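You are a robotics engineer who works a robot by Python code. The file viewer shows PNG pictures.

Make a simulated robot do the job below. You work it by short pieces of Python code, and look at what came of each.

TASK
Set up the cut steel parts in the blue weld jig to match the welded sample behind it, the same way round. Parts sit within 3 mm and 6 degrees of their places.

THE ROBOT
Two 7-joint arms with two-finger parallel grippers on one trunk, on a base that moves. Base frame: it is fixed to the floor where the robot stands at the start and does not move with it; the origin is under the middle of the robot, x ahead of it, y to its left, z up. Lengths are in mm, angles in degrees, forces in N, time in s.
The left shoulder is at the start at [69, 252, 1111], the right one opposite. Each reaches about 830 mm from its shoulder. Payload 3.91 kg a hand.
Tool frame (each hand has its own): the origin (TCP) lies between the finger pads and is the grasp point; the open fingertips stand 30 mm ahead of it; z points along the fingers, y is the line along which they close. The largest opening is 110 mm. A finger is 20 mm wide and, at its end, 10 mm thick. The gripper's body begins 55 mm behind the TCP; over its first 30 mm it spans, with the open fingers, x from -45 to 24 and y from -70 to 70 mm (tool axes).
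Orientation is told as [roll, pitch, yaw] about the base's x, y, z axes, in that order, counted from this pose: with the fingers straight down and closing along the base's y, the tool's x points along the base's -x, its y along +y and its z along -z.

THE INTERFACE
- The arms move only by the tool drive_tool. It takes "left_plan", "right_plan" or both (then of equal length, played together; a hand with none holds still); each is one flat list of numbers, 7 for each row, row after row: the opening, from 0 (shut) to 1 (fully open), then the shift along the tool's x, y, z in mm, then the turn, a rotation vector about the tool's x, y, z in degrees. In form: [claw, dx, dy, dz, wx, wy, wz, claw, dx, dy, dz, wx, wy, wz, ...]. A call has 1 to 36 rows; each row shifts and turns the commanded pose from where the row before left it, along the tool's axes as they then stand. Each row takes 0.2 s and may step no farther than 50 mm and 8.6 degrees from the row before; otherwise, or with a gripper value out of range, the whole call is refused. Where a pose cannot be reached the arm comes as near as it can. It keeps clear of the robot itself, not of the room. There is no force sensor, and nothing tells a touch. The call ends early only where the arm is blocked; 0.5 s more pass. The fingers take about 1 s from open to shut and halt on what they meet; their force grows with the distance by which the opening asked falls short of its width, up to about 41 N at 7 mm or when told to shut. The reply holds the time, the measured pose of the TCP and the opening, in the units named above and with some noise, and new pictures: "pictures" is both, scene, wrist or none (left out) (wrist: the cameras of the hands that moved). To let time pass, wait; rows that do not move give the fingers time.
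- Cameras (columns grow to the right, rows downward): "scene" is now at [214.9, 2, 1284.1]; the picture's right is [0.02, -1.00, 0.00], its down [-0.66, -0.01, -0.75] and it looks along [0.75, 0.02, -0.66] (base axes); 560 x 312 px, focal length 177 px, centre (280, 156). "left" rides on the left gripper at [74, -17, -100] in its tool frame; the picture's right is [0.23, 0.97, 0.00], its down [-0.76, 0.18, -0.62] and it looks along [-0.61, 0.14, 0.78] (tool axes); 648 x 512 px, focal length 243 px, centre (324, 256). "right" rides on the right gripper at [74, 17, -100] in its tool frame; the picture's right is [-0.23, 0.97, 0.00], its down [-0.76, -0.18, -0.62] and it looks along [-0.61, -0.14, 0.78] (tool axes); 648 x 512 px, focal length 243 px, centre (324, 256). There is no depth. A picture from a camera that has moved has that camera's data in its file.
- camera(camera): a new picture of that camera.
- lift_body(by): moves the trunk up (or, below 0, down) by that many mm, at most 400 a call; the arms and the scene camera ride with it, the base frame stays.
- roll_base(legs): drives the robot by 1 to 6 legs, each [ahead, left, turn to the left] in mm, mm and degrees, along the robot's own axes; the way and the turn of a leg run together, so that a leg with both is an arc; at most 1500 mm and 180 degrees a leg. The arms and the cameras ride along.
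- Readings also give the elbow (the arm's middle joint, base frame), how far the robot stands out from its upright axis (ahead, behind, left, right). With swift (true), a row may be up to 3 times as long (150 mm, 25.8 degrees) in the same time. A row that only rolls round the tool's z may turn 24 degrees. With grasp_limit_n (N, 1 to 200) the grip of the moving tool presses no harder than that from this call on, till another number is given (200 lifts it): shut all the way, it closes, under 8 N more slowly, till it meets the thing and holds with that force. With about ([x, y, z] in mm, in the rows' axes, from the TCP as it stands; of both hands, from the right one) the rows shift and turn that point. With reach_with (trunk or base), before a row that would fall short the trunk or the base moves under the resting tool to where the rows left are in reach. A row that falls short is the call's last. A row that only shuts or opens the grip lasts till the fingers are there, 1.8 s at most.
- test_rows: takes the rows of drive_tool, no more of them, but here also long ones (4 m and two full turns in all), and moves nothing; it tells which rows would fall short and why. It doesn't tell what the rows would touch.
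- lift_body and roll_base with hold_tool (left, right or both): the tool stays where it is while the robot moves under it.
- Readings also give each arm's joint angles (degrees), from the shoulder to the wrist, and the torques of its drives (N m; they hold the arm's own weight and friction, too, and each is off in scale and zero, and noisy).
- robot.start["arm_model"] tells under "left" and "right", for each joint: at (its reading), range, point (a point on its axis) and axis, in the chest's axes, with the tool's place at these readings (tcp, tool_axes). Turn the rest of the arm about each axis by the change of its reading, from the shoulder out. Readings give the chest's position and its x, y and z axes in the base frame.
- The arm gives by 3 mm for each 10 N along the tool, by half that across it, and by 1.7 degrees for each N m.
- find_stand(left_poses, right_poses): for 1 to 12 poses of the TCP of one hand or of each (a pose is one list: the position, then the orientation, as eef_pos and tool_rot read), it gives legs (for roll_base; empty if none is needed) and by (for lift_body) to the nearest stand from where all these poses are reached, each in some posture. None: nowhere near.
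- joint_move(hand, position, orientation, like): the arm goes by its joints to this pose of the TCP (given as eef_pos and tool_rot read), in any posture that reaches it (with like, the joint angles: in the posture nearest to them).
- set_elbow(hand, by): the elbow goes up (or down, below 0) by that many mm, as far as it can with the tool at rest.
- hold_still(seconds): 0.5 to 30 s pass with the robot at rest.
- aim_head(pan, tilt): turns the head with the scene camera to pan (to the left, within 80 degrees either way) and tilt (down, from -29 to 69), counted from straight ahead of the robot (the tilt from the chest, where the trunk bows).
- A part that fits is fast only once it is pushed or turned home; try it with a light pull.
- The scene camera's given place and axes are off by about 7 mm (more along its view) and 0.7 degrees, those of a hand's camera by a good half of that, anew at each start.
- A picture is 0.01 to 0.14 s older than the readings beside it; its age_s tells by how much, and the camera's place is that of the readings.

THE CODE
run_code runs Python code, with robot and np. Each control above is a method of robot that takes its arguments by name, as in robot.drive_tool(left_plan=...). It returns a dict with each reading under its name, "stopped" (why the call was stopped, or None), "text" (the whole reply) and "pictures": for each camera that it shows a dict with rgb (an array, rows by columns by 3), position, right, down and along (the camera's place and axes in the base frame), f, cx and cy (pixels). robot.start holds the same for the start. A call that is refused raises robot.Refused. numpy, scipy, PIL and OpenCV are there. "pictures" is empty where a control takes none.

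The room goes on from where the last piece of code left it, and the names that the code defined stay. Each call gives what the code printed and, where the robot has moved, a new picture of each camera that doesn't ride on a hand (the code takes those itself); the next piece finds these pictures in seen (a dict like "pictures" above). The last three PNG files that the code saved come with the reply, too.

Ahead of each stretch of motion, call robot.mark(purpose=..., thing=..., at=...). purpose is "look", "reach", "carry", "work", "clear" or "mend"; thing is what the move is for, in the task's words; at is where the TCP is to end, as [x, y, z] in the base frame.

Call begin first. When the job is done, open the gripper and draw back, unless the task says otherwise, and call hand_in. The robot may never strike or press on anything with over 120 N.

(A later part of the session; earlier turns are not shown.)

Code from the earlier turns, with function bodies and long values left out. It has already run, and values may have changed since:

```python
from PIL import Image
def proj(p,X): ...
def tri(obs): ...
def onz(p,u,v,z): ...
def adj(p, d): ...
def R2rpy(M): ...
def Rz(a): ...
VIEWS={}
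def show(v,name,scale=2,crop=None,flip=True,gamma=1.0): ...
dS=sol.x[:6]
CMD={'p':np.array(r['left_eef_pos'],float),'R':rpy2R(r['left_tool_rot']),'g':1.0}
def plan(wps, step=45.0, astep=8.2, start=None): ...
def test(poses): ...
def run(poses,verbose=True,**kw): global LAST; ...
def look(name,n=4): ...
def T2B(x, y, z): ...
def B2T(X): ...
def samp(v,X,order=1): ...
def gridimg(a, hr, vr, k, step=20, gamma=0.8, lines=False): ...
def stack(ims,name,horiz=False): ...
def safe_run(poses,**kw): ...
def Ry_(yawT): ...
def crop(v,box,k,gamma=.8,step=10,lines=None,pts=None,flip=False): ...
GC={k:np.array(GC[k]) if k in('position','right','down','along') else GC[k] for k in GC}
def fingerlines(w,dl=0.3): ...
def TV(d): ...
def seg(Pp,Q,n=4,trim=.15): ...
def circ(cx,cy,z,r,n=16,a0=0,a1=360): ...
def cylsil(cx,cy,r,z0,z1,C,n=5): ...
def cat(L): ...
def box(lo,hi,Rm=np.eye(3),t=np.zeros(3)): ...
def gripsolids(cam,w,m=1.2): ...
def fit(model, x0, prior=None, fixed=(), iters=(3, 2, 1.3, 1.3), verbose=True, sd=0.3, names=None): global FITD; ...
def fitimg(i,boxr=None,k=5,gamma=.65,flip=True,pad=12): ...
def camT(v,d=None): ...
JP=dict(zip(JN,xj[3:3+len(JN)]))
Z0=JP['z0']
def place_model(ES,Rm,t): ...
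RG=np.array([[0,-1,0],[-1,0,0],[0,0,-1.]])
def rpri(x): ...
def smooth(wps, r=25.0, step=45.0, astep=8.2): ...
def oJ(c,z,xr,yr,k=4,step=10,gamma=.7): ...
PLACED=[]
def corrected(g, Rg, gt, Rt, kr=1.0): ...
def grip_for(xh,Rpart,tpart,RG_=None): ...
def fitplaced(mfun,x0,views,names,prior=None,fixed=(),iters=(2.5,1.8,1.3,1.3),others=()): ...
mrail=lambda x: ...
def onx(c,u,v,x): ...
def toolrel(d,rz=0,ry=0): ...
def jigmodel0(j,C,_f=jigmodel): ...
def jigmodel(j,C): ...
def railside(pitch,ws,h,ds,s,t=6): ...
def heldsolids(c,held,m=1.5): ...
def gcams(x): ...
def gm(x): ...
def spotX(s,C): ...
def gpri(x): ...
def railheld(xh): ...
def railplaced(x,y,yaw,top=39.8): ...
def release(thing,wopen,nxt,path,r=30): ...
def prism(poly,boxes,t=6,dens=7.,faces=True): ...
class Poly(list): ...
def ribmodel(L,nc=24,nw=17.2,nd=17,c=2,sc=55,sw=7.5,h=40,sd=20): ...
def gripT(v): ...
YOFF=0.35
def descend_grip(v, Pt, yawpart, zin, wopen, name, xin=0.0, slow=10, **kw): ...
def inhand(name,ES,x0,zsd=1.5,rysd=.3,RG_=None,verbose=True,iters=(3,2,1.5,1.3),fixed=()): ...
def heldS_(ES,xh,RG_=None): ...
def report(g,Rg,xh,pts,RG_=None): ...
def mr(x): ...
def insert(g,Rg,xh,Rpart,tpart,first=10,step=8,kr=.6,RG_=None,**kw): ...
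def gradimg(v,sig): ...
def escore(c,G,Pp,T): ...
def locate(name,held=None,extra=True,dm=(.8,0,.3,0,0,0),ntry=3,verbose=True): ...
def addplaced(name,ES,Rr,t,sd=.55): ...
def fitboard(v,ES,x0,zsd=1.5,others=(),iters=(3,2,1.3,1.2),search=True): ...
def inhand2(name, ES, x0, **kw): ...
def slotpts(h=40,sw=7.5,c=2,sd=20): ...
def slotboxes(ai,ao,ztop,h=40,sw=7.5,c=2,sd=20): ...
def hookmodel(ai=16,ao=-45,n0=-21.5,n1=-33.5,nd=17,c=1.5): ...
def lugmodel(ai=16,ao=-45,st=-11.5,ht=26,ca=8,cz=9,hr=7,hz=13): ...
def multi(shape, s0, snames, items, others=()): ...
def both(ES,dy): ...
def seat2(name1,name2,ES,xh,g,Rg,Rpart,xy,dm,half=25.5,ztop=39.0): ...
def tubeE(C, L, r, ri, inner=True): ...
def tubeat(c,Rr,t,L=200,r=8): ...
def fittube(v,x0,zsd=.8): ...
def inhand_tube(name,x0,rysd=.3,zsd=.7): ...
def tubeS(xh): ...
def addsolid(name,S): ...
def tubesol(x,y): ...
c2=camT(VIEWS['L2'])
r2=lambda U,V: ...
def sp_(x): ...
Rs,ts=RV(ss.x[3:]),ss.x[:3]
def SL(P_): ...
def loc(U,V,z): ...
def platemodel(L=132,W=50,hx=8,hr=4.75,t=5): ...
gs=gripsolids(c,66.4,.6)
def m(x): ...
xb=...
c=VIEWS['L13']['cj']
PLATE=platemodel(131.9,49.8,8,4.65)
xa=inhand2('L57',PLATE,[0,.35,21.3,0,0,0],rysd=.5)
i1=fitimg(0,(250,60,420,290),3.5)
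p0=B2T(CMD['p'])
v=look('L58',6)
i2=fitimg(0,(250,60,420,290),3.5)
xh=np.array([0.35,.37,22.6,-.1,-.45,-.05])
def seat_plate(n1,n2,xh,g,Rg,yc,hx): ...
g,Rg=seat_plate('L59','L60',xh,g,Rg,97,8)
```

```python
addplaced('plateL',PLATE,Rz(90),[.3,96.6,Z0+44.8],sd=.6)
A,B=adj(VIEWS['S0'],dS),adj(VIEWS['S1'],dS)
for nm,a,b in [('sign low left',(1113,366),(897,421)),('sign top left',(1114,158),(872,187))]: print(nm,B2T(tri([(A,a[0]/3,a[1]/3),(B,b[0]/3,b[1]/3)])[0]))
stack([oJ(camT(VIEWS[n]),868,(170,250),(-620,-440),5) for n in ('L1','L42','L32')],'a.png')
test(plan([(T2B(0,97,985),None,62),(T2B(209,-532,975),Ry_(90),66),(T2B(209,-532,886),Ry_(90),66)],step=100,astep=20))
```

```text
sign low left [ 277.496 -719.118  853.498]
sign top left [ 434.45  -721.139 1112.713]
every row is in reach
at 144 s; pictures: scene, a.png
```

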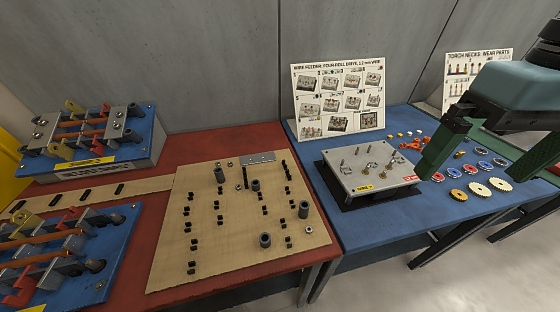

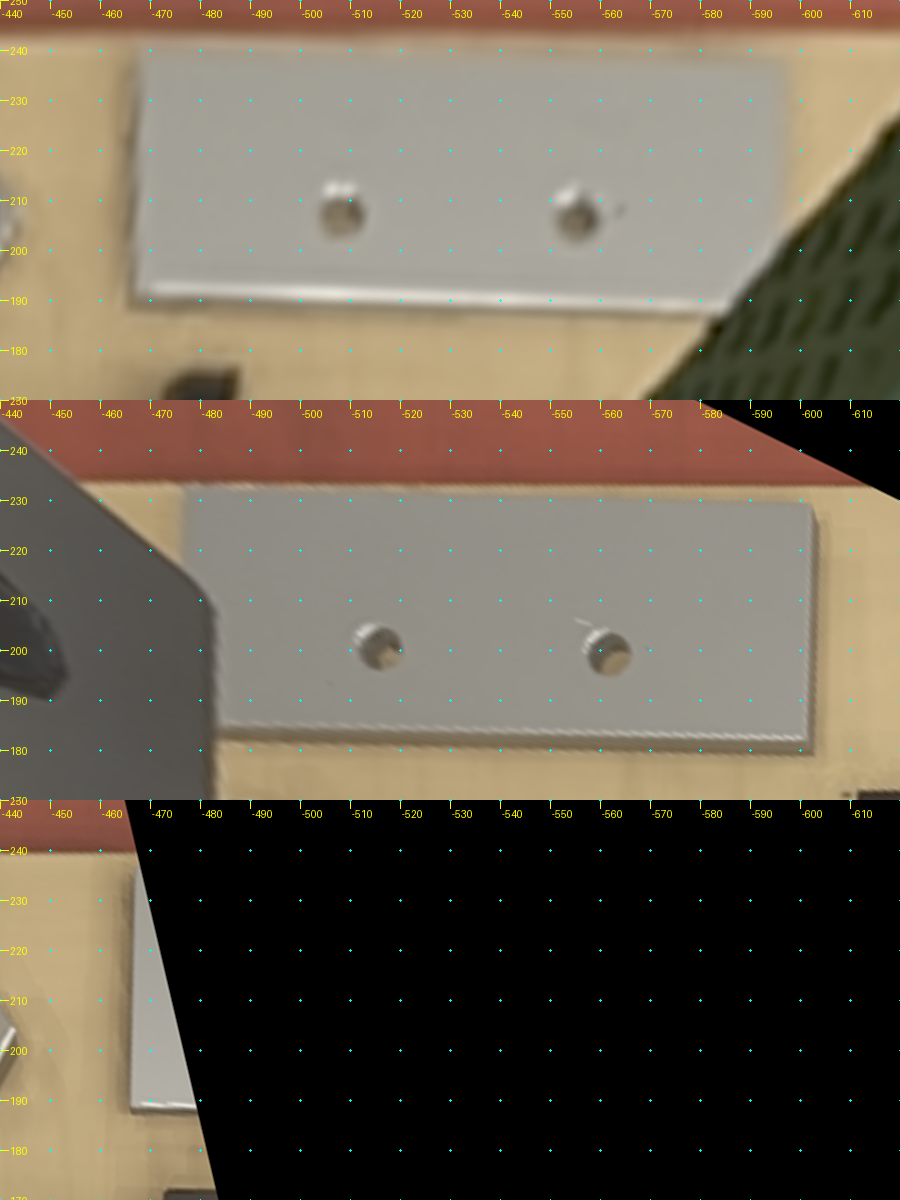

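```python
p0=B2T(CMD['p'])
release('first cover plate',62,'second cover plate',[(T2B(p0[0],p0[1],988),None,64,30),(T2B(208,-520,980),Ry_(89),64),(T2B(214.5,-533.5,905),Ry_(88.6),64,18)])
v=look('L61',6);g,Rg=gripT(v);print(g-B2T(v['cp']))
xb=fitboard(v,PLATE,[215.3,-532.8,860,178.4],zsd=3);fitimg(0,(150,0,500,300),3).save('a.png');print(gripT(v)[0],R2rpy(gripT(v)[1]))
```

```text
t 149.2 pos [ 855.6 -238.9  908.8] err [-0.952 -0.488  3.8  ] roterr [-0.067 -0.213 -0.044] w 64.5 stopped None
   q [115.4, 1.5, -82.4, 31.5, -98.2, 90.8, -46.4] tq [22.79, 0.05, 4.37, 0.32, -0.04, 0.05, 0.03] elbow [584.4, -90.2, 1099.0]
[-0.667  1.435  3.235]
search (np.float64(0.5), np.float64(0.0), -1) 4.8
x 215.67(0.03), y -532.60(0.04), z 858.73(0.11), yaw 178.73(0.05), tilt -0.12(0.09)
rms px 0.23 n [92]
[ 213.833 -532.065  908.235] [-0.185  0.008 88.635]
at 149 s; pictures: scene, a.png
```

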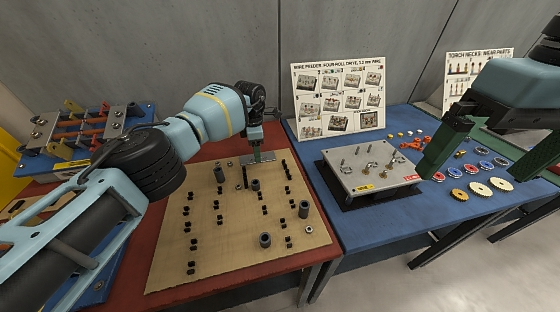

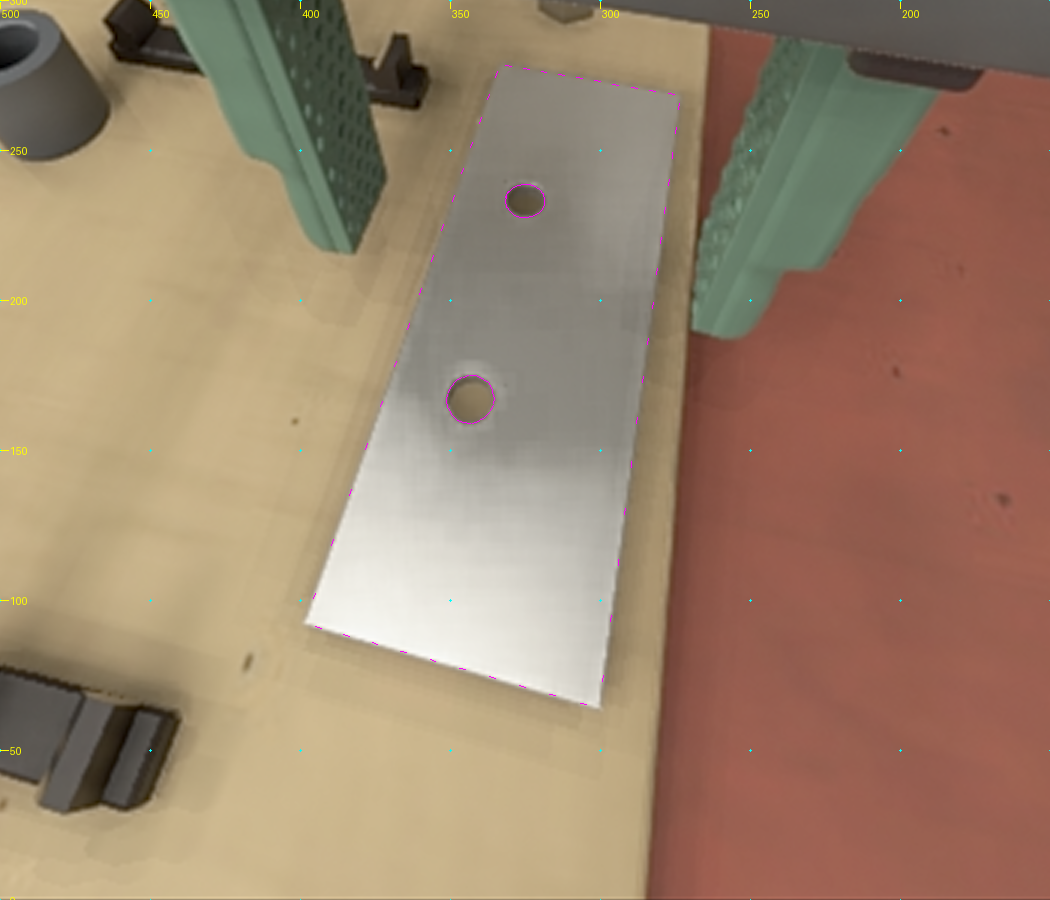

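```python
RG2=RG@Rz(180)
g,Rg=gripT(VIEWS['L61']);d=xb[:3]-(g+Rg@[0,YOFF,25.3]);print(d)
p=CMD['p']+TV(d);pm=p.copy();pm[2]+=12;Rr=Rz(.1)@CMD['R']
safe_run(plan([(pm,Rr,56,12),(p,Rr,56,4)]));v=look('L62',4)
xa=inhand2('L62',PLATE,[0,.35,25.3,0,0,0],rysd=.5,RG_=RG2);fitimg(0,(240,60,440,290),4).save('a.png')
```

```text
[  2.11   -0.537 -24.202]
t 150.6 pos [ 858.1 -240.6  885.7] err [-0.625 -2.046  4.902] roterr [-0.166 -0.229 -0.144] w 56.5 stopped None
   q [113.7, -1.3, -82.9, 25.4, -98.6, 88.3, -49.5] tq [20.86, -0.77, 3.01, 0.19, -0.13, 0.3, -0.13] elbow [583.3, -102.7, 1087.7]
x -1.25(0.04), y 1.00(0.05), z 24.65(0.13), rx -0.11(0.36), ry 0.92(0.16), rz -0.51(0.06)
rms px 0.42 n [70]
at 151 s; pictures: scene, a.png
```

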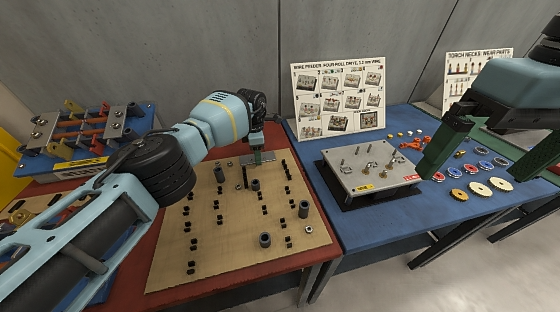

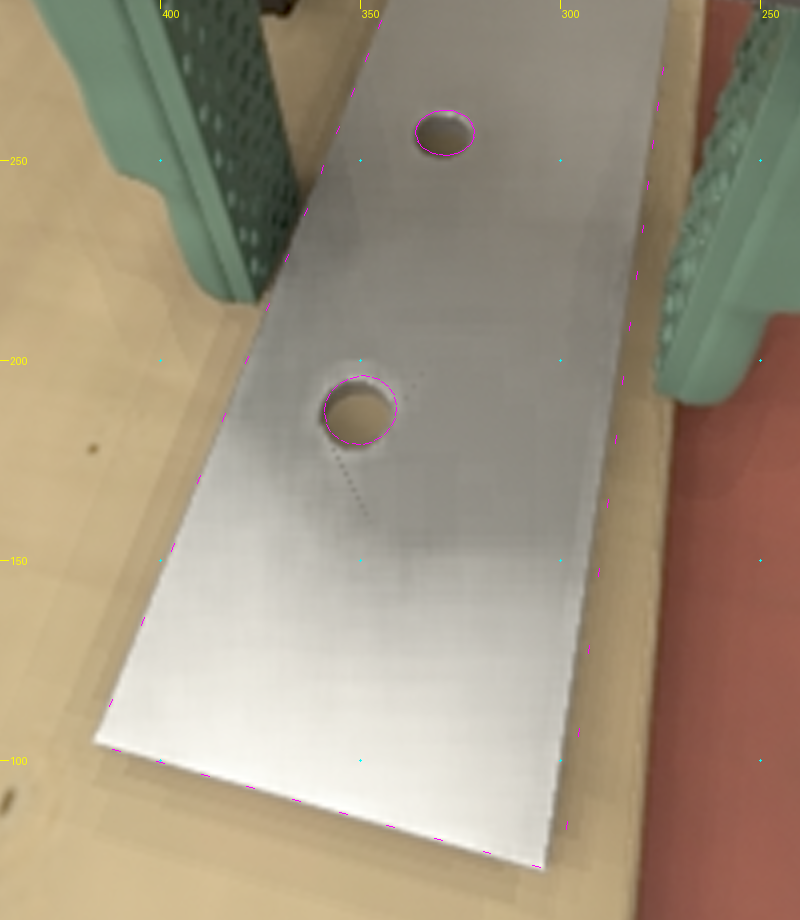

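```python
xa=inhand('L62',PLATE,[-.8,2.3,25.8,0,0,0],rysd=.5,RG_=RG2,iters=(4,3,2,1.3));crop(VIEWS['L62'],(240,160,420,280),7,lines=fingerlines(56.5,.3)+[proj(GC,np.array([[a,xa[1]+s*24.9,xa[2]+dz] for a in (-30,30)])+[xa[0],0,0]) for s in (-1,1) for dz in (0,)],flip=True,step=50,gamma=.6).save('a.png')
```

```text
x -1.45(0.03), y 1.90(0.03), z 26.98(0.11), rx -0.15(0.35), ry -0.66(0.16), rz -0.05(0.05)
rms px 0.24 n [78]
at 151 s; pictures: a.png
```

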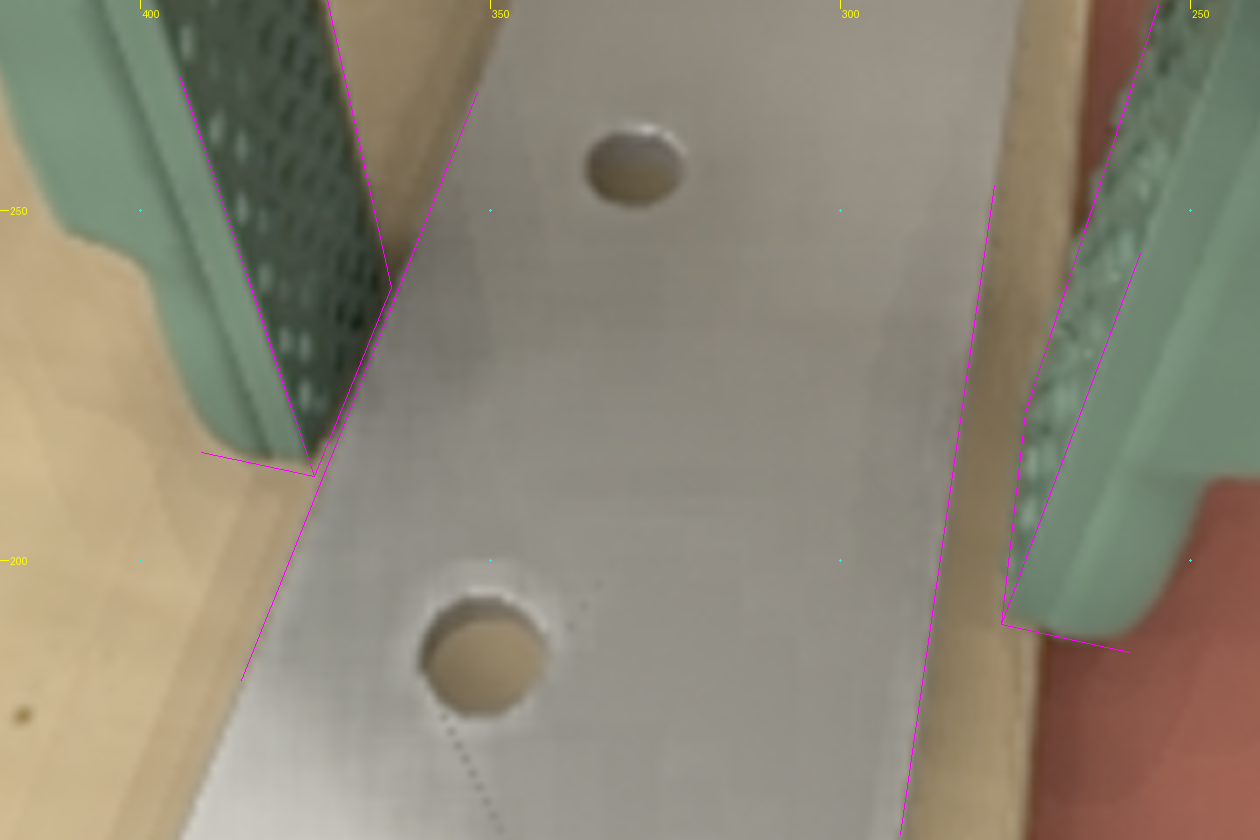

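```python
p,Rr=toolrel([-.8,1.3,1.2])
safe_run([(p,Rr,56/110),(p,Rr,0.)]);v=look('L63',4)
xa=inhand('L63',PLATE,[-.7,.35,26.3,0,-.4,0],rysd=.5,RG_=RG2,iters=(4,3,2,1.3));fitimg(0,(240,60,440,290),3).save('a.png')
```

```text
t 151.6 pos [ 856.1 -239.1  885.6] err [-1.213 -1.127  6.002] roterr [-0.197 -0.032 -0.145] w 49.6 stopped None
   q [113.7, -0.8, -82.9, 26.6, -98.5, 88.6, -48.9] tq [18.76, 0.24, 3.17, -0.02, -0.16, 0.49, 0.02] elbow [579.8, -105.5, 1088.9]
x -1.42(0.03), y 0.33(0.03), z 26.89(0.11), rx 0.05(0.35), ry -0.73(0.16), rz -0.04(0.05)
rms px 0.24 n [76]
at 152 s; pictures: scene, a.png
```

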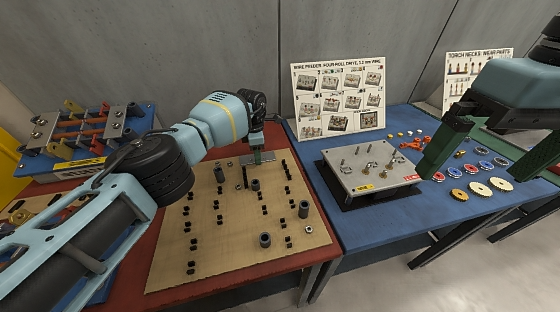

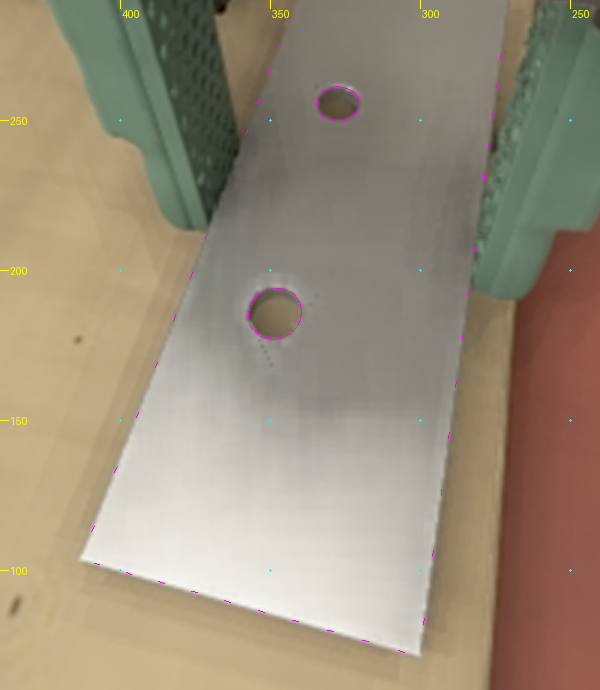

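```python
p0=B2T(CMD['p'])
robot.mark(purpose='carry',thing='second cover plate',at=list(map(float,T2B(0,-97,Z0+70))))
safe_run(plan([(T2B(p0[0],p0[1],p0[2]+24),None,0,12)]));v=look('L64',3)
x_=inhand('L64',PLATE,xa,rysd=1,RG_=RG2)
assert 48.5<v['w']<50.5 and abs(x_[2]-xa[2])<.7 and abs(x_[4]-xa[4])<1
safe_run(smooth([(T2B(p0[0]-5,p0[1]+10,985),None,0,28),(T2B(0,-100,985),Ry_(178),0,38),(T2B(-2.5,-97.6,Z0+61+6+5+26),Ry_(180),0,8)],r=35));v=look('L65',6)
xh=inhand('L65',PLATE,xa,rysd=.8,RG_=RG2)
g,Rg=locate('L65',heldS_(PLATE,xh,RG2),dm=(1.6,1.0,0.5,0,-.2,0));report(g,Rg,xh,[(8,-24,-5),(8,24,-5)],RG2)
fitimg(0,(60,0,600,310),2.6).save('a.png')
```

```text
t 152.4 pos [ 857.5 -238.4  908.4] err [ 0.187 -0.427  4.802] roterr [-0.197 -0.032 -0.145] w 49.6 stopped None
   q [115.6, 0.1, -82.5, 28.4, -98.0, 90.6, -48.1] tq [23.75, 0.08, 5.07, 0.33, -0.02, 0.14, -0.02] elbow [580.6, -97.5, 1099.6]
x -1.39(0.03), y 0.32(0.04), z 26.71(0.12), rx 0.14(0.35), ry -0.82(0.18), rz 0.00(0.05)
rms px 0.3 n [74]
t 156.4 pos [564.4 151.2 966. ] err [0.953 0.784 2.395] roterr [ 0.197  0.036 -0.245] w 49.6 stopped None
   q [107.9, 93.5, -72.3, 121.5, -85.8, 95.7, 43.4] tq [6.52, 3.19, 8.47, -0.49, -0.11, 0.12, 0.09] elbow [290.8, 290.4, 1125.6]
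x -1.50(0.03), y 0.35(0.03), z 26.56(0.11), rx 0.03(0.35), ry -0.35(0.16), rz -0.03(0.05)
rms px 0.21 n [76]
scores [4.48, 4.46, 4.46]
L65 d [ 2.    0.6   1.19 -0.01 -0.13 -0.07] sd [0.14 0.15 0.1  0.05 0.04 0.02] edges 384 rms 0.75 spots 2 rms px 0.08
   grip [  0.5  -95.77 966.76] rpy [ -0.03   0.1  179.77] | cmd [ -2.5 -97.6 963.6] [  0.   0. 180.] | read [ -1.4 -97.  966. ]
  part point (8, -24, -5) [ -25.   -104.01   69.68]
  part point (8, 24, -5) [  23.   -104.17   69.48]
at 156 s; pictures: scene, a.png
```

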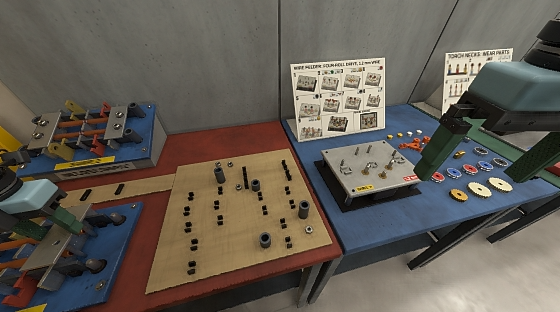

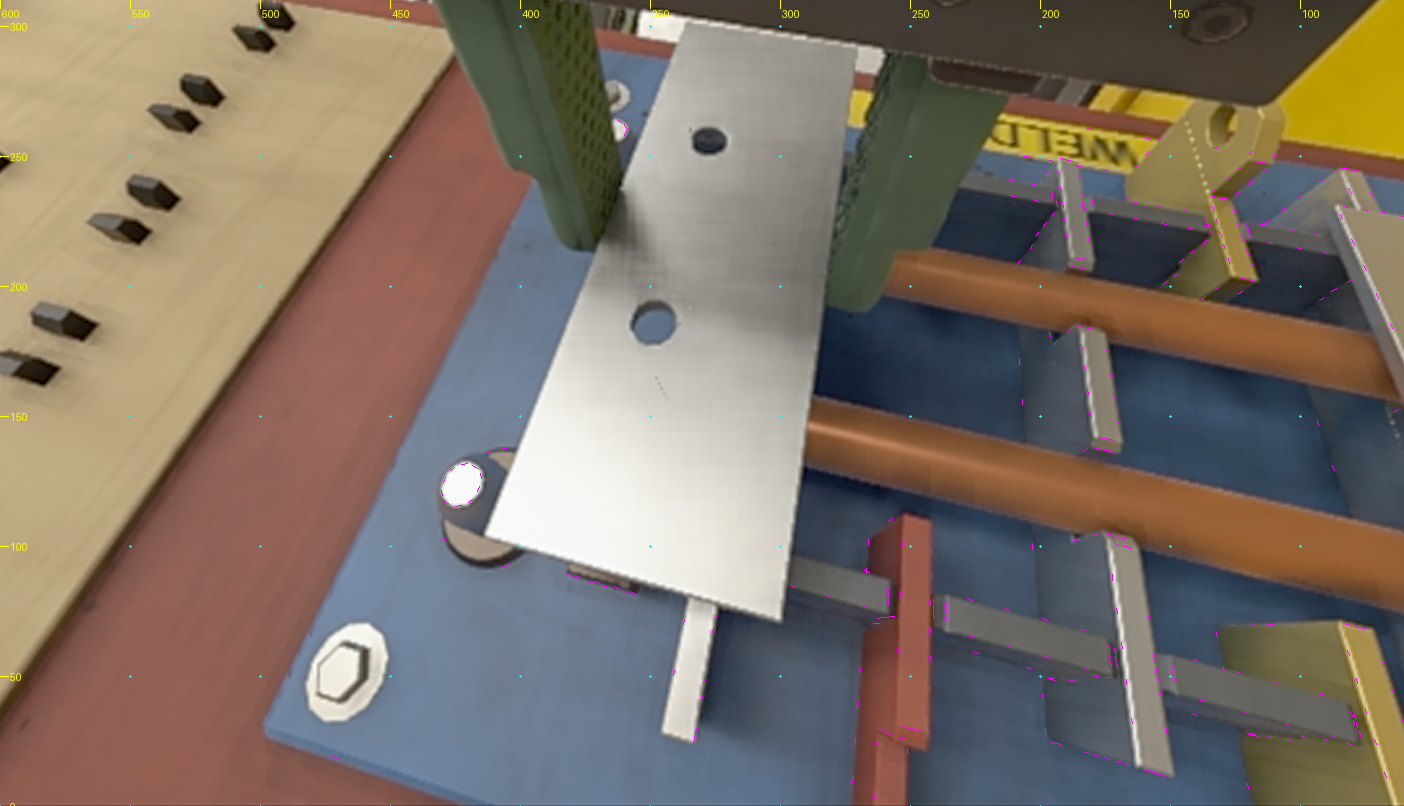

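```python
PLATE0=PLATE;PLATE=platemodel(131.9,49.8,-8,4.65)
xh=np.array([-1.4,.35,26.5,0,-.35,0])
g,Rg=seat_plate('L66','L67',xh,g,Rg,-97,-8)
PLATE2=PLATE;PLATE=PLATE0
show(VIEWS['L67'],'a.png',2.4,(120,0,520,310),gamma=.75)
# nuts: on the board and on the sample
c=camT(VIEWS['L32']);ims=[oJ(c,863,(82,112),(-468,-438),12,5),oJ(c,863,(200,230),(-405,-375),12,5),oJ(c,863,(188,218),(-445,-415),12,5),oJ(camT(VIEWS['L24']),863,(-100,-70),(-610,-580),12,5)]
cs_=dict(c2);cs_['position']=Rs.T@(c2['position']-ts)
for k in ('right','down','along'): cs_[k]=Rs.T@c2[k]
ims2=[oJ(cs_,54,(x-15,x+15),(y-15,y+15),12,5) for x,y in [(-24,-105),(24,-105),(-24,105),(24,105)]]
o=Image.new('RGB',(1440,720))
for i,im in enumerate(ims): o.paste(im,(360*i,0))
for i,im in enumerate(ims2): o.paste(im,(360*i,360))
o.save('b.png')
```

```text
move [ 0.5  -0.89 -7.35] turn [-0.02 -0.12  0.12]
t 157.4 pos [565.5 149.4 957.1] err [ 1.4   -0.231  0.843] roterr [-0.229 -0.325 -0.163] w 49.6 stopped None
   q [106.9, 93.7, -73.0, 121.6, -86.5, 93.8, 43.6] tq [6.37, 2.51, 8.69, -1.27, -0.17, 0.08, 0.09] elbow [289.4, 293.9, 1123.4]
scores [4.5, 4.49, 4.42]
L66 d [ 1.48  0.62  0.23  0.02 -0.11 -0.05] sd [0.14 0.15 0.1  0.05 0.05 0.02] edges 331 rms 0.78 spots 0 rms px None
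   grip [  1.31 -96.86 957.89] rpy [   0.24    0.32 -179.95] | cmd [ -2.   -98.49 956.26] [   0.02    0.12 -179.88] | read [ -0.7 -99.  957.1]
  part point (-8, -24, -5) [  24.07 -105.32   60.81]
  part point (-8, 24, -5) [ -23.93 -105.36   60.83]
move [ -0.07   0.27 -21.58] turn [ 0.1  -0.01 -0.02]
t 158.7 pos [565.8 149.5 935.6] err [ 1.817 -0.389  0.924] roterr [-0.345 -0.234 -0.145] w 49.6 stopped None
   q [104.5, 93.9, -74.8, 121.9, -88.5, 90.2, 43.6] tq [6.3, 3.98, 9.16, -0.4, -0.03, 0.16, -0.03] elbow [290.1, 290.7, 1122.3]
scores [4.19, 4.16, 4.05]
L67 d [ 0.56  1.55  0.73  0.02 -0.19 -0.08] sd [0.13 0.13 0.08 0.04 0.05 0.02] edges 261 rms 0.86 spots 0 rms px None
   grip [  1.31 -97.35 936.79] rpy [   0.29    0.42 -179.97] | cmd [ -2.07 -98.22 934.68] [  -0.08    0.13 -179.9 ] | read [ -0.4 -98.9 935.6]
  part point (-8, -24, -5) [  24.12 -105.85   39.75]
  part point (-8, 24, -5) [ -23.88 -105.87   39.69]
x -1.49(0.04), y 0.30(0.04), z 26.46(0.12), rx -0.15(0.35), ry -0.56(0.19), rz 0.01(0.05)
rms px 0.25 n [66]
at 159 s; pictures: scene, a.png, b.png
```

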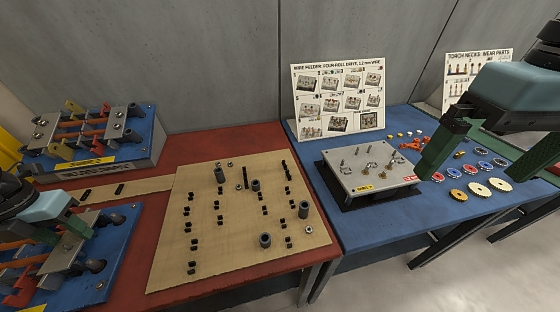

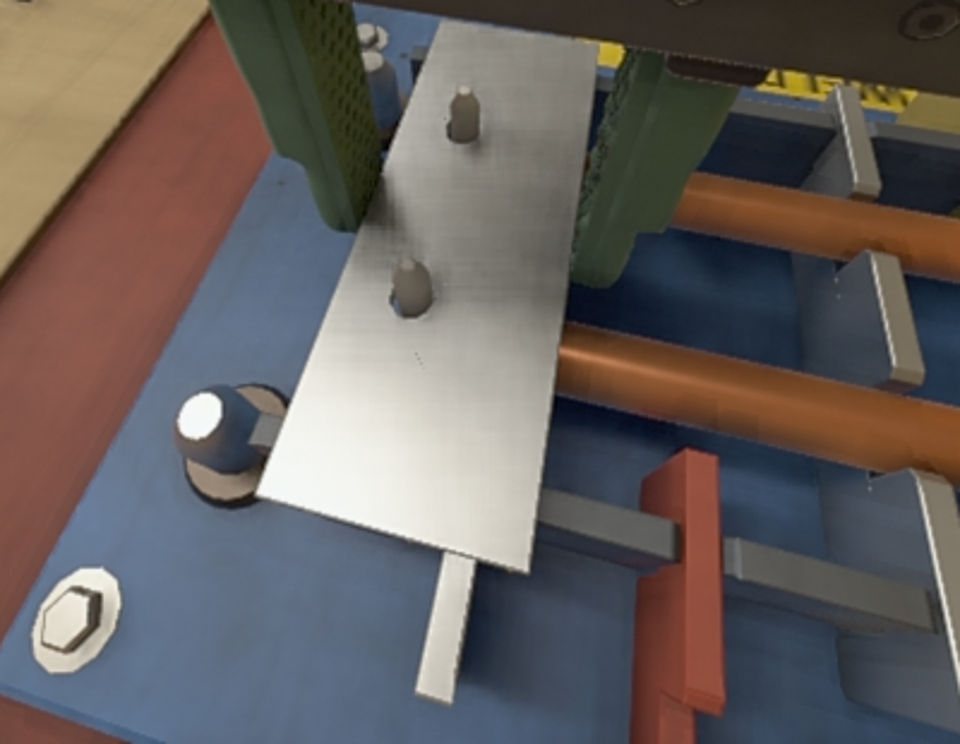

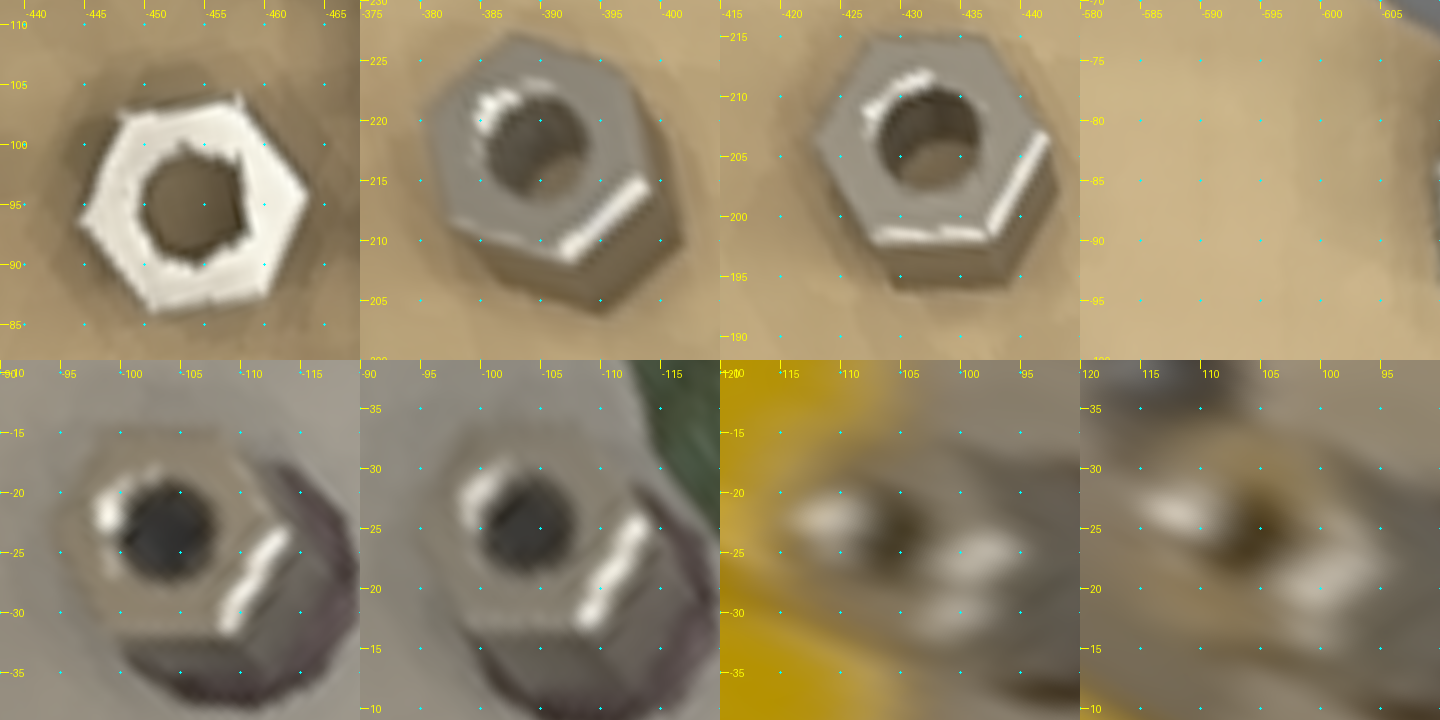

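```python
addplaced('plateR',PLATE2,Rz(90),[.1,-97.6,Z0+44.8],sd=.6)
def nutmodel(AF=17,H=9.5,rb=4.6):
    Rv=AF/np.sqrt(3);V=[(Rv*np.cos(a),Rv*np.sin(a)) for a in np.radians(30+60*np.arange(7))];E=[circ(0,0,-.3,rb,14)]
    for a,b in zip(V[:-1],V[1:]): E+=[seg((*a,-.2),(*b,-.2),4,.2),seg((*a,-H),(*b,-H),4,.2),seg((*a,-1),(*a,-H+1),2,.2)]
    return cat(E),[box((-AF/2+.3,-Rv/2+.1,-H),(AF/2-.3,Rv/2-.1,-.6),Rz(a)) for a in (0,60,120)]
def multi2(shape,s0,snames,items,hidx):
    cams=[camT(VIEWS[i[0]]) for i in items];gs=[gripsolids(c,VIEWS[i[0]]['w'],.6) for c,i in zip(cams,items)];ns=len(s0);P0=np.array([[i[1],i[2],i[4]] for i in items],float)
    def m(x):
        out=[]
        for k,c in enumerate(cams):
            q=x[ns+3*k:ns+3*k+3];t=np.array([q[0],q[1],items[k][3]+x[hidx]]);E,S=place_model(shape(*x[:ns],C=(c['position']-t)@Rz(q[2])),Rz(q[2]),t);out.append((c,E,S+gs[k]))
        return out
    x=fit(m,np.r_[s0,P0.ravel()],lambda x:np.r_[(x[:ns]-s0)/2,(x[ns+2::3]-P0[:,2])/20],names=snames,iters=(4,3,2,1.3,1.2));print(np.round(x[ns:].reshape(-1,3),2));return x
c=camT(VIEWS['L24']);print(onz(c,468,126,864),onz(c,423,116,907),onz(c,404.5,272,885))
oJ(c,864,(-105,-65),(-640,-590),10,5).save('b.png')
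xn=multi2(lambda a,b,c_,C:nutmodel(a,b,c_),np.array([17,9.5,4.6]),['AF','H','rb'],[('L32',95,-454,853,6),('L32',218.5,-389.3,853,-20),('L32',206.8,-432.4,853,1),('L11',95,-454.5,855,6)],1)
stack([fitimg(i,None,8,pad=6) for i in range(4)],'a.png',True)
```

```text
[ -87.454 -618.555  864.   ] [ -40.437 -619.826  907.   ] [ -88.742 -507.09   885.   ]
AF 16.81(0.05), H 9.68(0.13), rb 4.43(0.03)
rms px 0.34 n [59, 56, 58, 57]
[[  94.54 -453.96    7.22]
 [ 217.87 -389.72  -17.37]
 [ 206.52 -432.57   -2.26]
 [  95.08 -454.4     7.61]]
at 159 s; pictures: b.png, a.png
```

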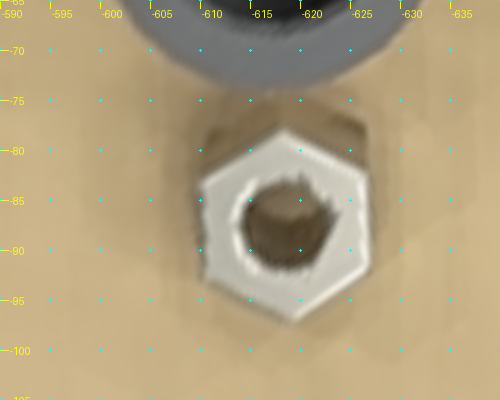

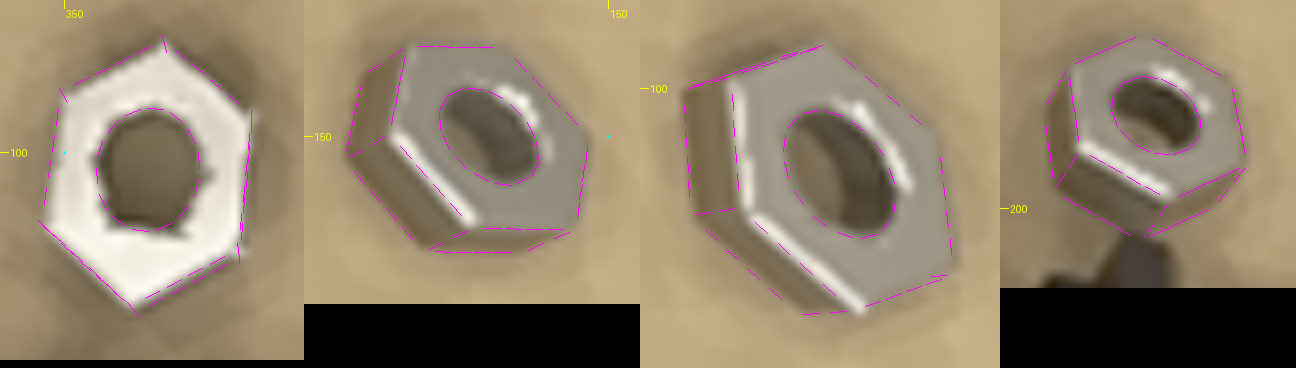

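```python
NUT=nutmodel(16.85,9.8,4.45)
def bushmodel(R,rb,H,C):
    b=np.degrees(np.arctan2(C[1],C[0]))
    E=[circ(0,0,0,R,28),circ(0,0,0,rb,20),circ(0,0,-H,R,12,b-70,b+70)]
    E.append(cylsil(0,0,R,-H+1,-1,C,6) if np.hypot(C[0],C[1])>R+2 else (np.zeros((12,3))+[0,0,-5],np.zeros((12,3))+[0,0,1]))
    return cat(E),[box((-R*.9,-R*.36,-H),(R*.9,R*.36,-.5),Rz(a)) for a in range(0,180,30)]
xs_=multi2(bushmodel,np.array([13,8.5,30.]),['R','rb','H'],[('L11',80.7,-507.5,855,0),('L36',80.5,-507,853.6,0),('L24',-88.7,-507,854.8,0),('L5',-89.5,-507.5,855.5,0),('L11',-88.7,-507.5,855,0)],2)
ims=[fitimg(i,None,4,pad=6) for i in (0,2)]
xt_=multi2(bushmodel,np.array([13,8.5,52.]),['R','rb','H'],[('L32',142.5,-400,852.8,0),('L24',-40.5,-620,854.8,0),('L42',-41,-618.5,853.2,0),('L16',143,-401,855.4,0)],2)
stack(ims+[fitimg(i,None,4,pad=6) for i in range(4)],'a.png',True)
```

```text
R 13.47(0.02), rb 8.64(0.03), H 27.30(0.10)
rms px 0.29 n [72, 70, 58, 70, 72]
[[  81.33 -507.22   -0.96]
 [  81.17 -505.96    0.54]
 [ -90.21 -505.52    0.99]
 [ -91.15 -505.66   -0.16]
 [ -90.88 -505.51   -1.04]]
R 13.47(0.02), rb 8.51(0.03), H 49.36(0.10)
rms px 0.28 n [71, 69, 71, 68]
[[ 140.83 -400.45    2.23]
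 [ -41.59 -619.57    0.16]
 [ -43.03 -618.2     0.62]
 [ 141.76 -401.53    1.18]]
at 159 s; pictures: a.png
```

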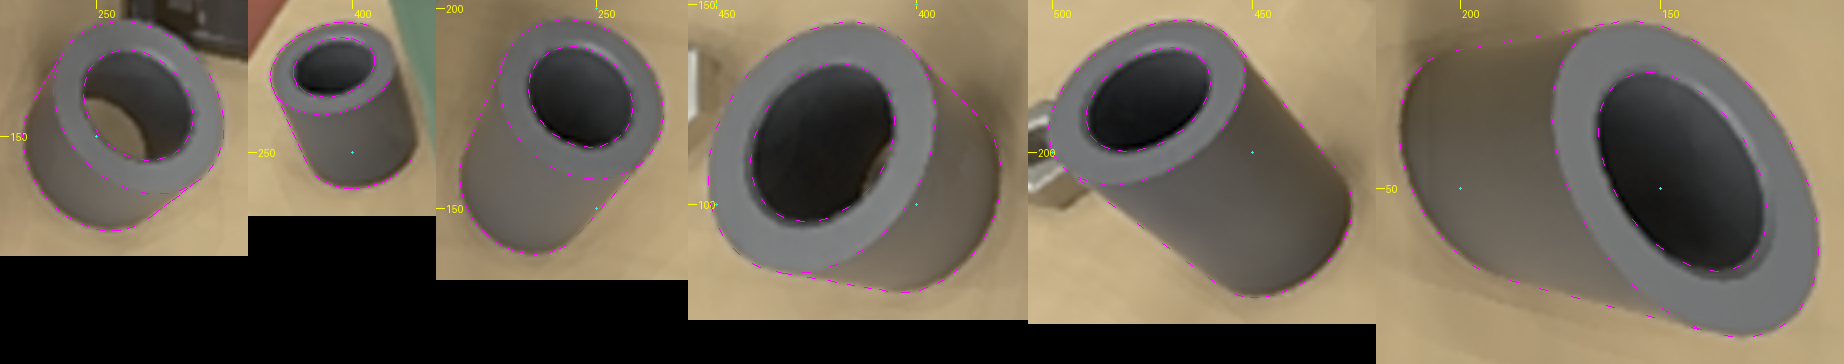

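```python
print(JP,RG,YOFF,B2T(CMD['p']),CMD['g'],[p['name'] for p in PLACED])
```

```text
{'z0': np.float64(865.6047921881888), 'xr': 55, 'xs': 24, 'ys': 105, 'rs': np.float64(3.9809667191193454), 'yp': 145, 'rc': np.float64(14.101594570673745), 'hc': np.float64(2.6353558844645866), 'rt': np.float64(4.401620644338155), 'hp': np.float64(31.90017498426235), 'gi': np.float64(3.7324245180838225), 'go': np.float64(10.3643545513421), 'h0': 102.1, 'h1': 117.9, 'hh': np.float64(17.644454867165468), 'lx0': np.float64(-123.3512077361536), 'lx1': np.float64(-102.79808450889067), 'ly0': np.float64(-80.17131911550261), 'ly1': np.float64(80.43389001403203), 'hs': 61, 'xe': np.float64(108.93951474188646)} [[ 0. -1.  0.]
 [-1.  0.  0.]
 [ 0.  0. -1.]] 0.35 [ -2.07  -98.217 934.676] 0.0 ['railN', 'railF', 'ribM', 'ribL', 'ribR', 'lugF', 'lugN', 'hookF', 'hookN', 'tubeN', 'tubeF', 'plateL', 'plateR']
at 159 s; pictures: none, as the robot has not moved
```

```python
from PIL import Image
s=robot.camera(camera='scene')['pictures']['scene'];Image.fromarray(s['rgb']).resize((1680,936),Image.LANCZOS).save('scene_now.png')
l=robot.camera(camera='left')['pictures']['left'];Image.fromarray(l['rgb']).resize((1296,1024),Image.LANCZOS).save('left_now.png')
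print(list(VIEWS)[-30:])
for k in list(VIEWS)[-26:]:
    v=VIEWS[k]
    try: print(k,np.round(gripT(v)[0],1),np.round(R2rpy(gripT(v)[1]),1),round(v['w'],1))
    except Exception as e: print(k,e)
print(LAST['text'])
```

```text
['L38', 'L39', 'L40', 'L41', 'L42', 'L43', 'L44', 'L45', 'L46', 'L47', 'L48', 'L49', 'L50', 'L51', 'L52', 'L53', 'L54', 'L55', 'L56', 'L57', 'L58', 'L59', 'L60', 'L61', 'L62', 'L63', 'L64', 'L65', 'L66', 'L67']
L42 [  44.2 -596.   933.9] [-0.   0.4 90.3] 18.4
L43 [  43.4 -597.4  904.9] [-0.3  0.1 90. ] 5.5
L44 [-71.1 -43.  964. ] [-0.3 -0.3 -0.2] 5.5
L45 [-71.8 -43.2 914.8] [-0.2 -0.3  0. ] 5.5
L46 [ -78.7 -387.7  916.3] [-0.3  0.2 90.4] 30.5
L47 [ -77.1 -385.8  887.3] [-0.1  0.1 89.9] 15.0
L48 [-24.9 -22.7 965.2] [-0.3  0.2 89.9] 15.0
L49 [-23.9 -20.6 961.2] [-0.1  0.3 89.9] 15.0
L50 [-24.4 -20.3 921.9] [ 0.1 -0.2 90. ] 15.0
L51 [ 171.1 -256.6  917.9] [-0.   0.1 84.5] 30.0
L52 [ 173.1 -255.2  886.3] [-0.1 -0.1 83.9] 15.3
L53 [ 22.6 -21.2 963.3] [-0.3  0.3 90.1] 15.3
L54 [ 25.3 -20.2 940.4] [-0.3  0.2 90.3] 15.3
L55 [ 24.3 -22.3 919.5] [-0.  -0.3 90.3] 15.3
L56 [179.7 116.4 919.6] [ 0.1  0.4 89.9] 66.4
L57 [180.3 120.1 890.2] [ 0.1  0.3 90.4] 49.4
L58 [ -3.7  97.5 963. ] [   0.2    0.1 -180. ] 49.4
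L59 [ -2.6  97.4 954.4] [   0.3    0.1 -180. ] 49.4
L60 [ -1.9  95.7 931.8] [ -0.1   0.3 179.8] 49.4
L61 [ 213.8 -532.1  908.2] [-0.2  0.  88.6] 64.5
L62 [ 217.5 -534.2  885.8] [-0.2  0.1 88.8] 56.5
L63 [ 216.3 -534.1  885.9] [-0.   0.1 88.5] 49.6
L64 [ 217.1 -533.4  907.9] [ 0.1  0.2 88.7] 49.6
L65 [ -1.7 -96.4 965.7] [ -0.   -0.  179.8] 49.6
L66 [ -0.3 -97.6 957.8] [   0.3    0.2 -179.9] 49.6
L67 [  0.5 -99.  936.3] [   0.3    0.2 -179.9] 49.6
clock: 158.7
left_eef_pos: [565.8, 149.5, 935.6]
left_tool_rot: [0.3, 0.3, -169.5]
left_grip_width: 49.6
left_joint angles: [104.5, 93.9, -74.8, 121.9, -88.5, 90.2, 43.6]
left_joint torques: [6.3, 3.98, 9.16, -0.4, -0.03, 0.16, -0.03]
left_elbow: [290.1, 290.7, 1122.3]
right_eef_pos: [506.7, -548.6, 1154.6]
right_tool_rot: [0.0, -0.1, -4.9]
right_grip_width: 109.8
right_joint angles: [15.2, 138.7, 41.3, 119.7, -40.0, 81.6, -130.0]
right_joint torques: [9.08, 4.42, 5.88, -5.43, -0.05, -0.01, 0.11]
right_elbow: [274.8, -752.4, 1365.6]
left joints allow a turn about the tool's z of: [210.0, -120.0]
trunk travel left (down, up): [-378.0, 136.0]
robot x, y, heading: [165.5, -286.0, -4.8]
stands out: [455.0, 298.0, 652.0, 535.0]
chest position: [216.0, -289.3, 1127.0]
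chest axes: [[0.8753, -0.0745, -0.4777], [0.0847, 0.9964, -0.0001], [0.476, -0.0404, 0.8785]]
head pan, tilt: [1.2, 41.3]
at 159 s; pictures: scene_now.png, left_now.png
```

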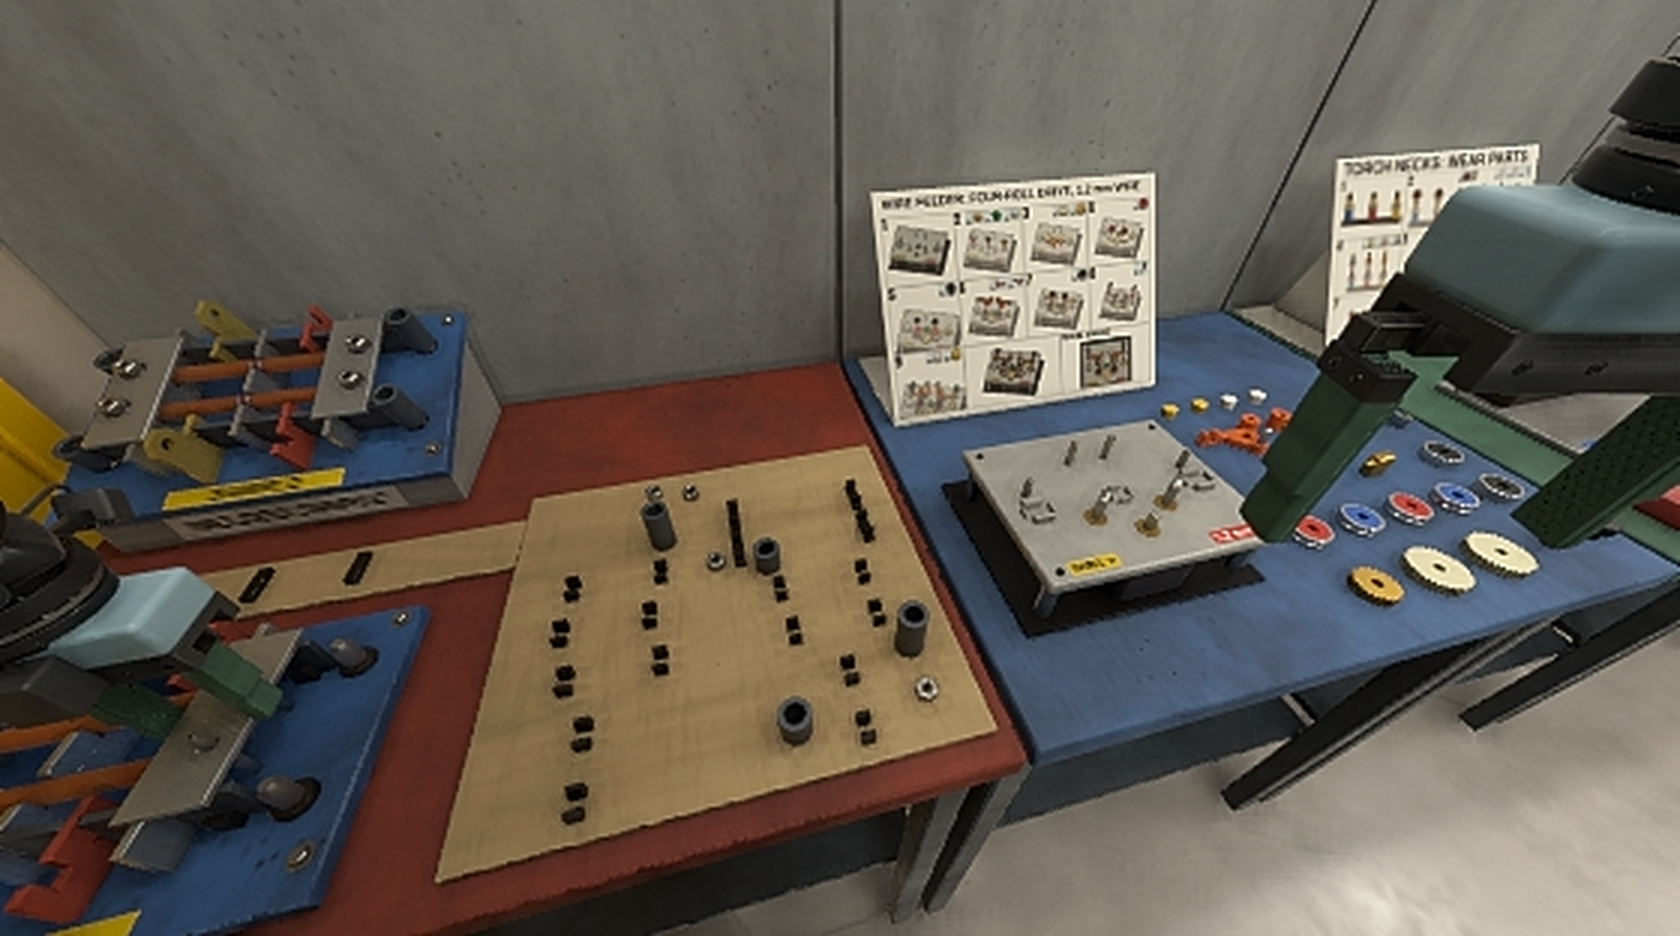

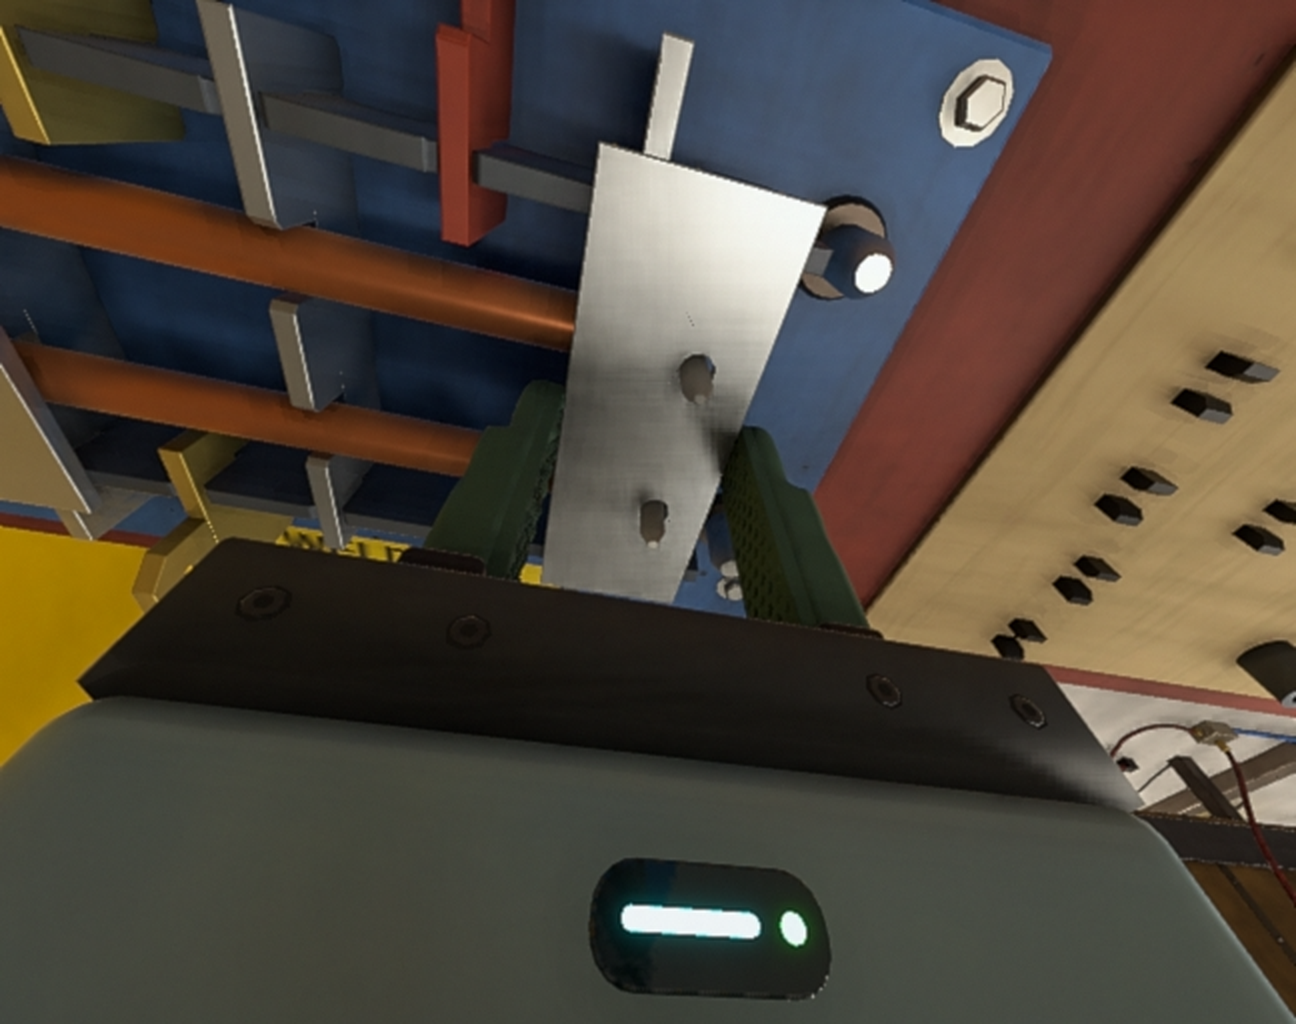

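```python
p0=B2T(CMD['p'])
path=[(T2B(p0[0],p0[1],978),CMD['R'],62,30),(T2B(140,-401,972),Ry_(90),46),(T2B(140,-401,945),Ry_(90),46,25),(T2B(140,-401,935),Ry_(90),46,8)]
r=release('second cover plate',62,'tall bush',path,r=25)
v=look('L68',4);print(gripT(v)[0],R2rpy(gripT(v)[1]),gripT(v)[0]-B2T(v['cp']))
show(v,'a.png',2)
```

```text
t 162.7 pos [ 761.9 -120.9  937.2] err [2.837 0.883 2.2  ] roterr [ 0.01  -0.608 -0.244] w 47.0 stopped None
   q [113.6, 35.9, -79.6, 85.3, -95.2, 96.6, -26.1] tq [18.79, 0.59, 8.97, 0.48, -0.07, 0.06, 0.06] elbow [554.2, 106.8, 1090.3]
[ 142.012 -399.279  938.094] [-0.492  0.127 90.004] [2.012 1.721 3.094]
at 163 s; pictures: scene, a.png
```

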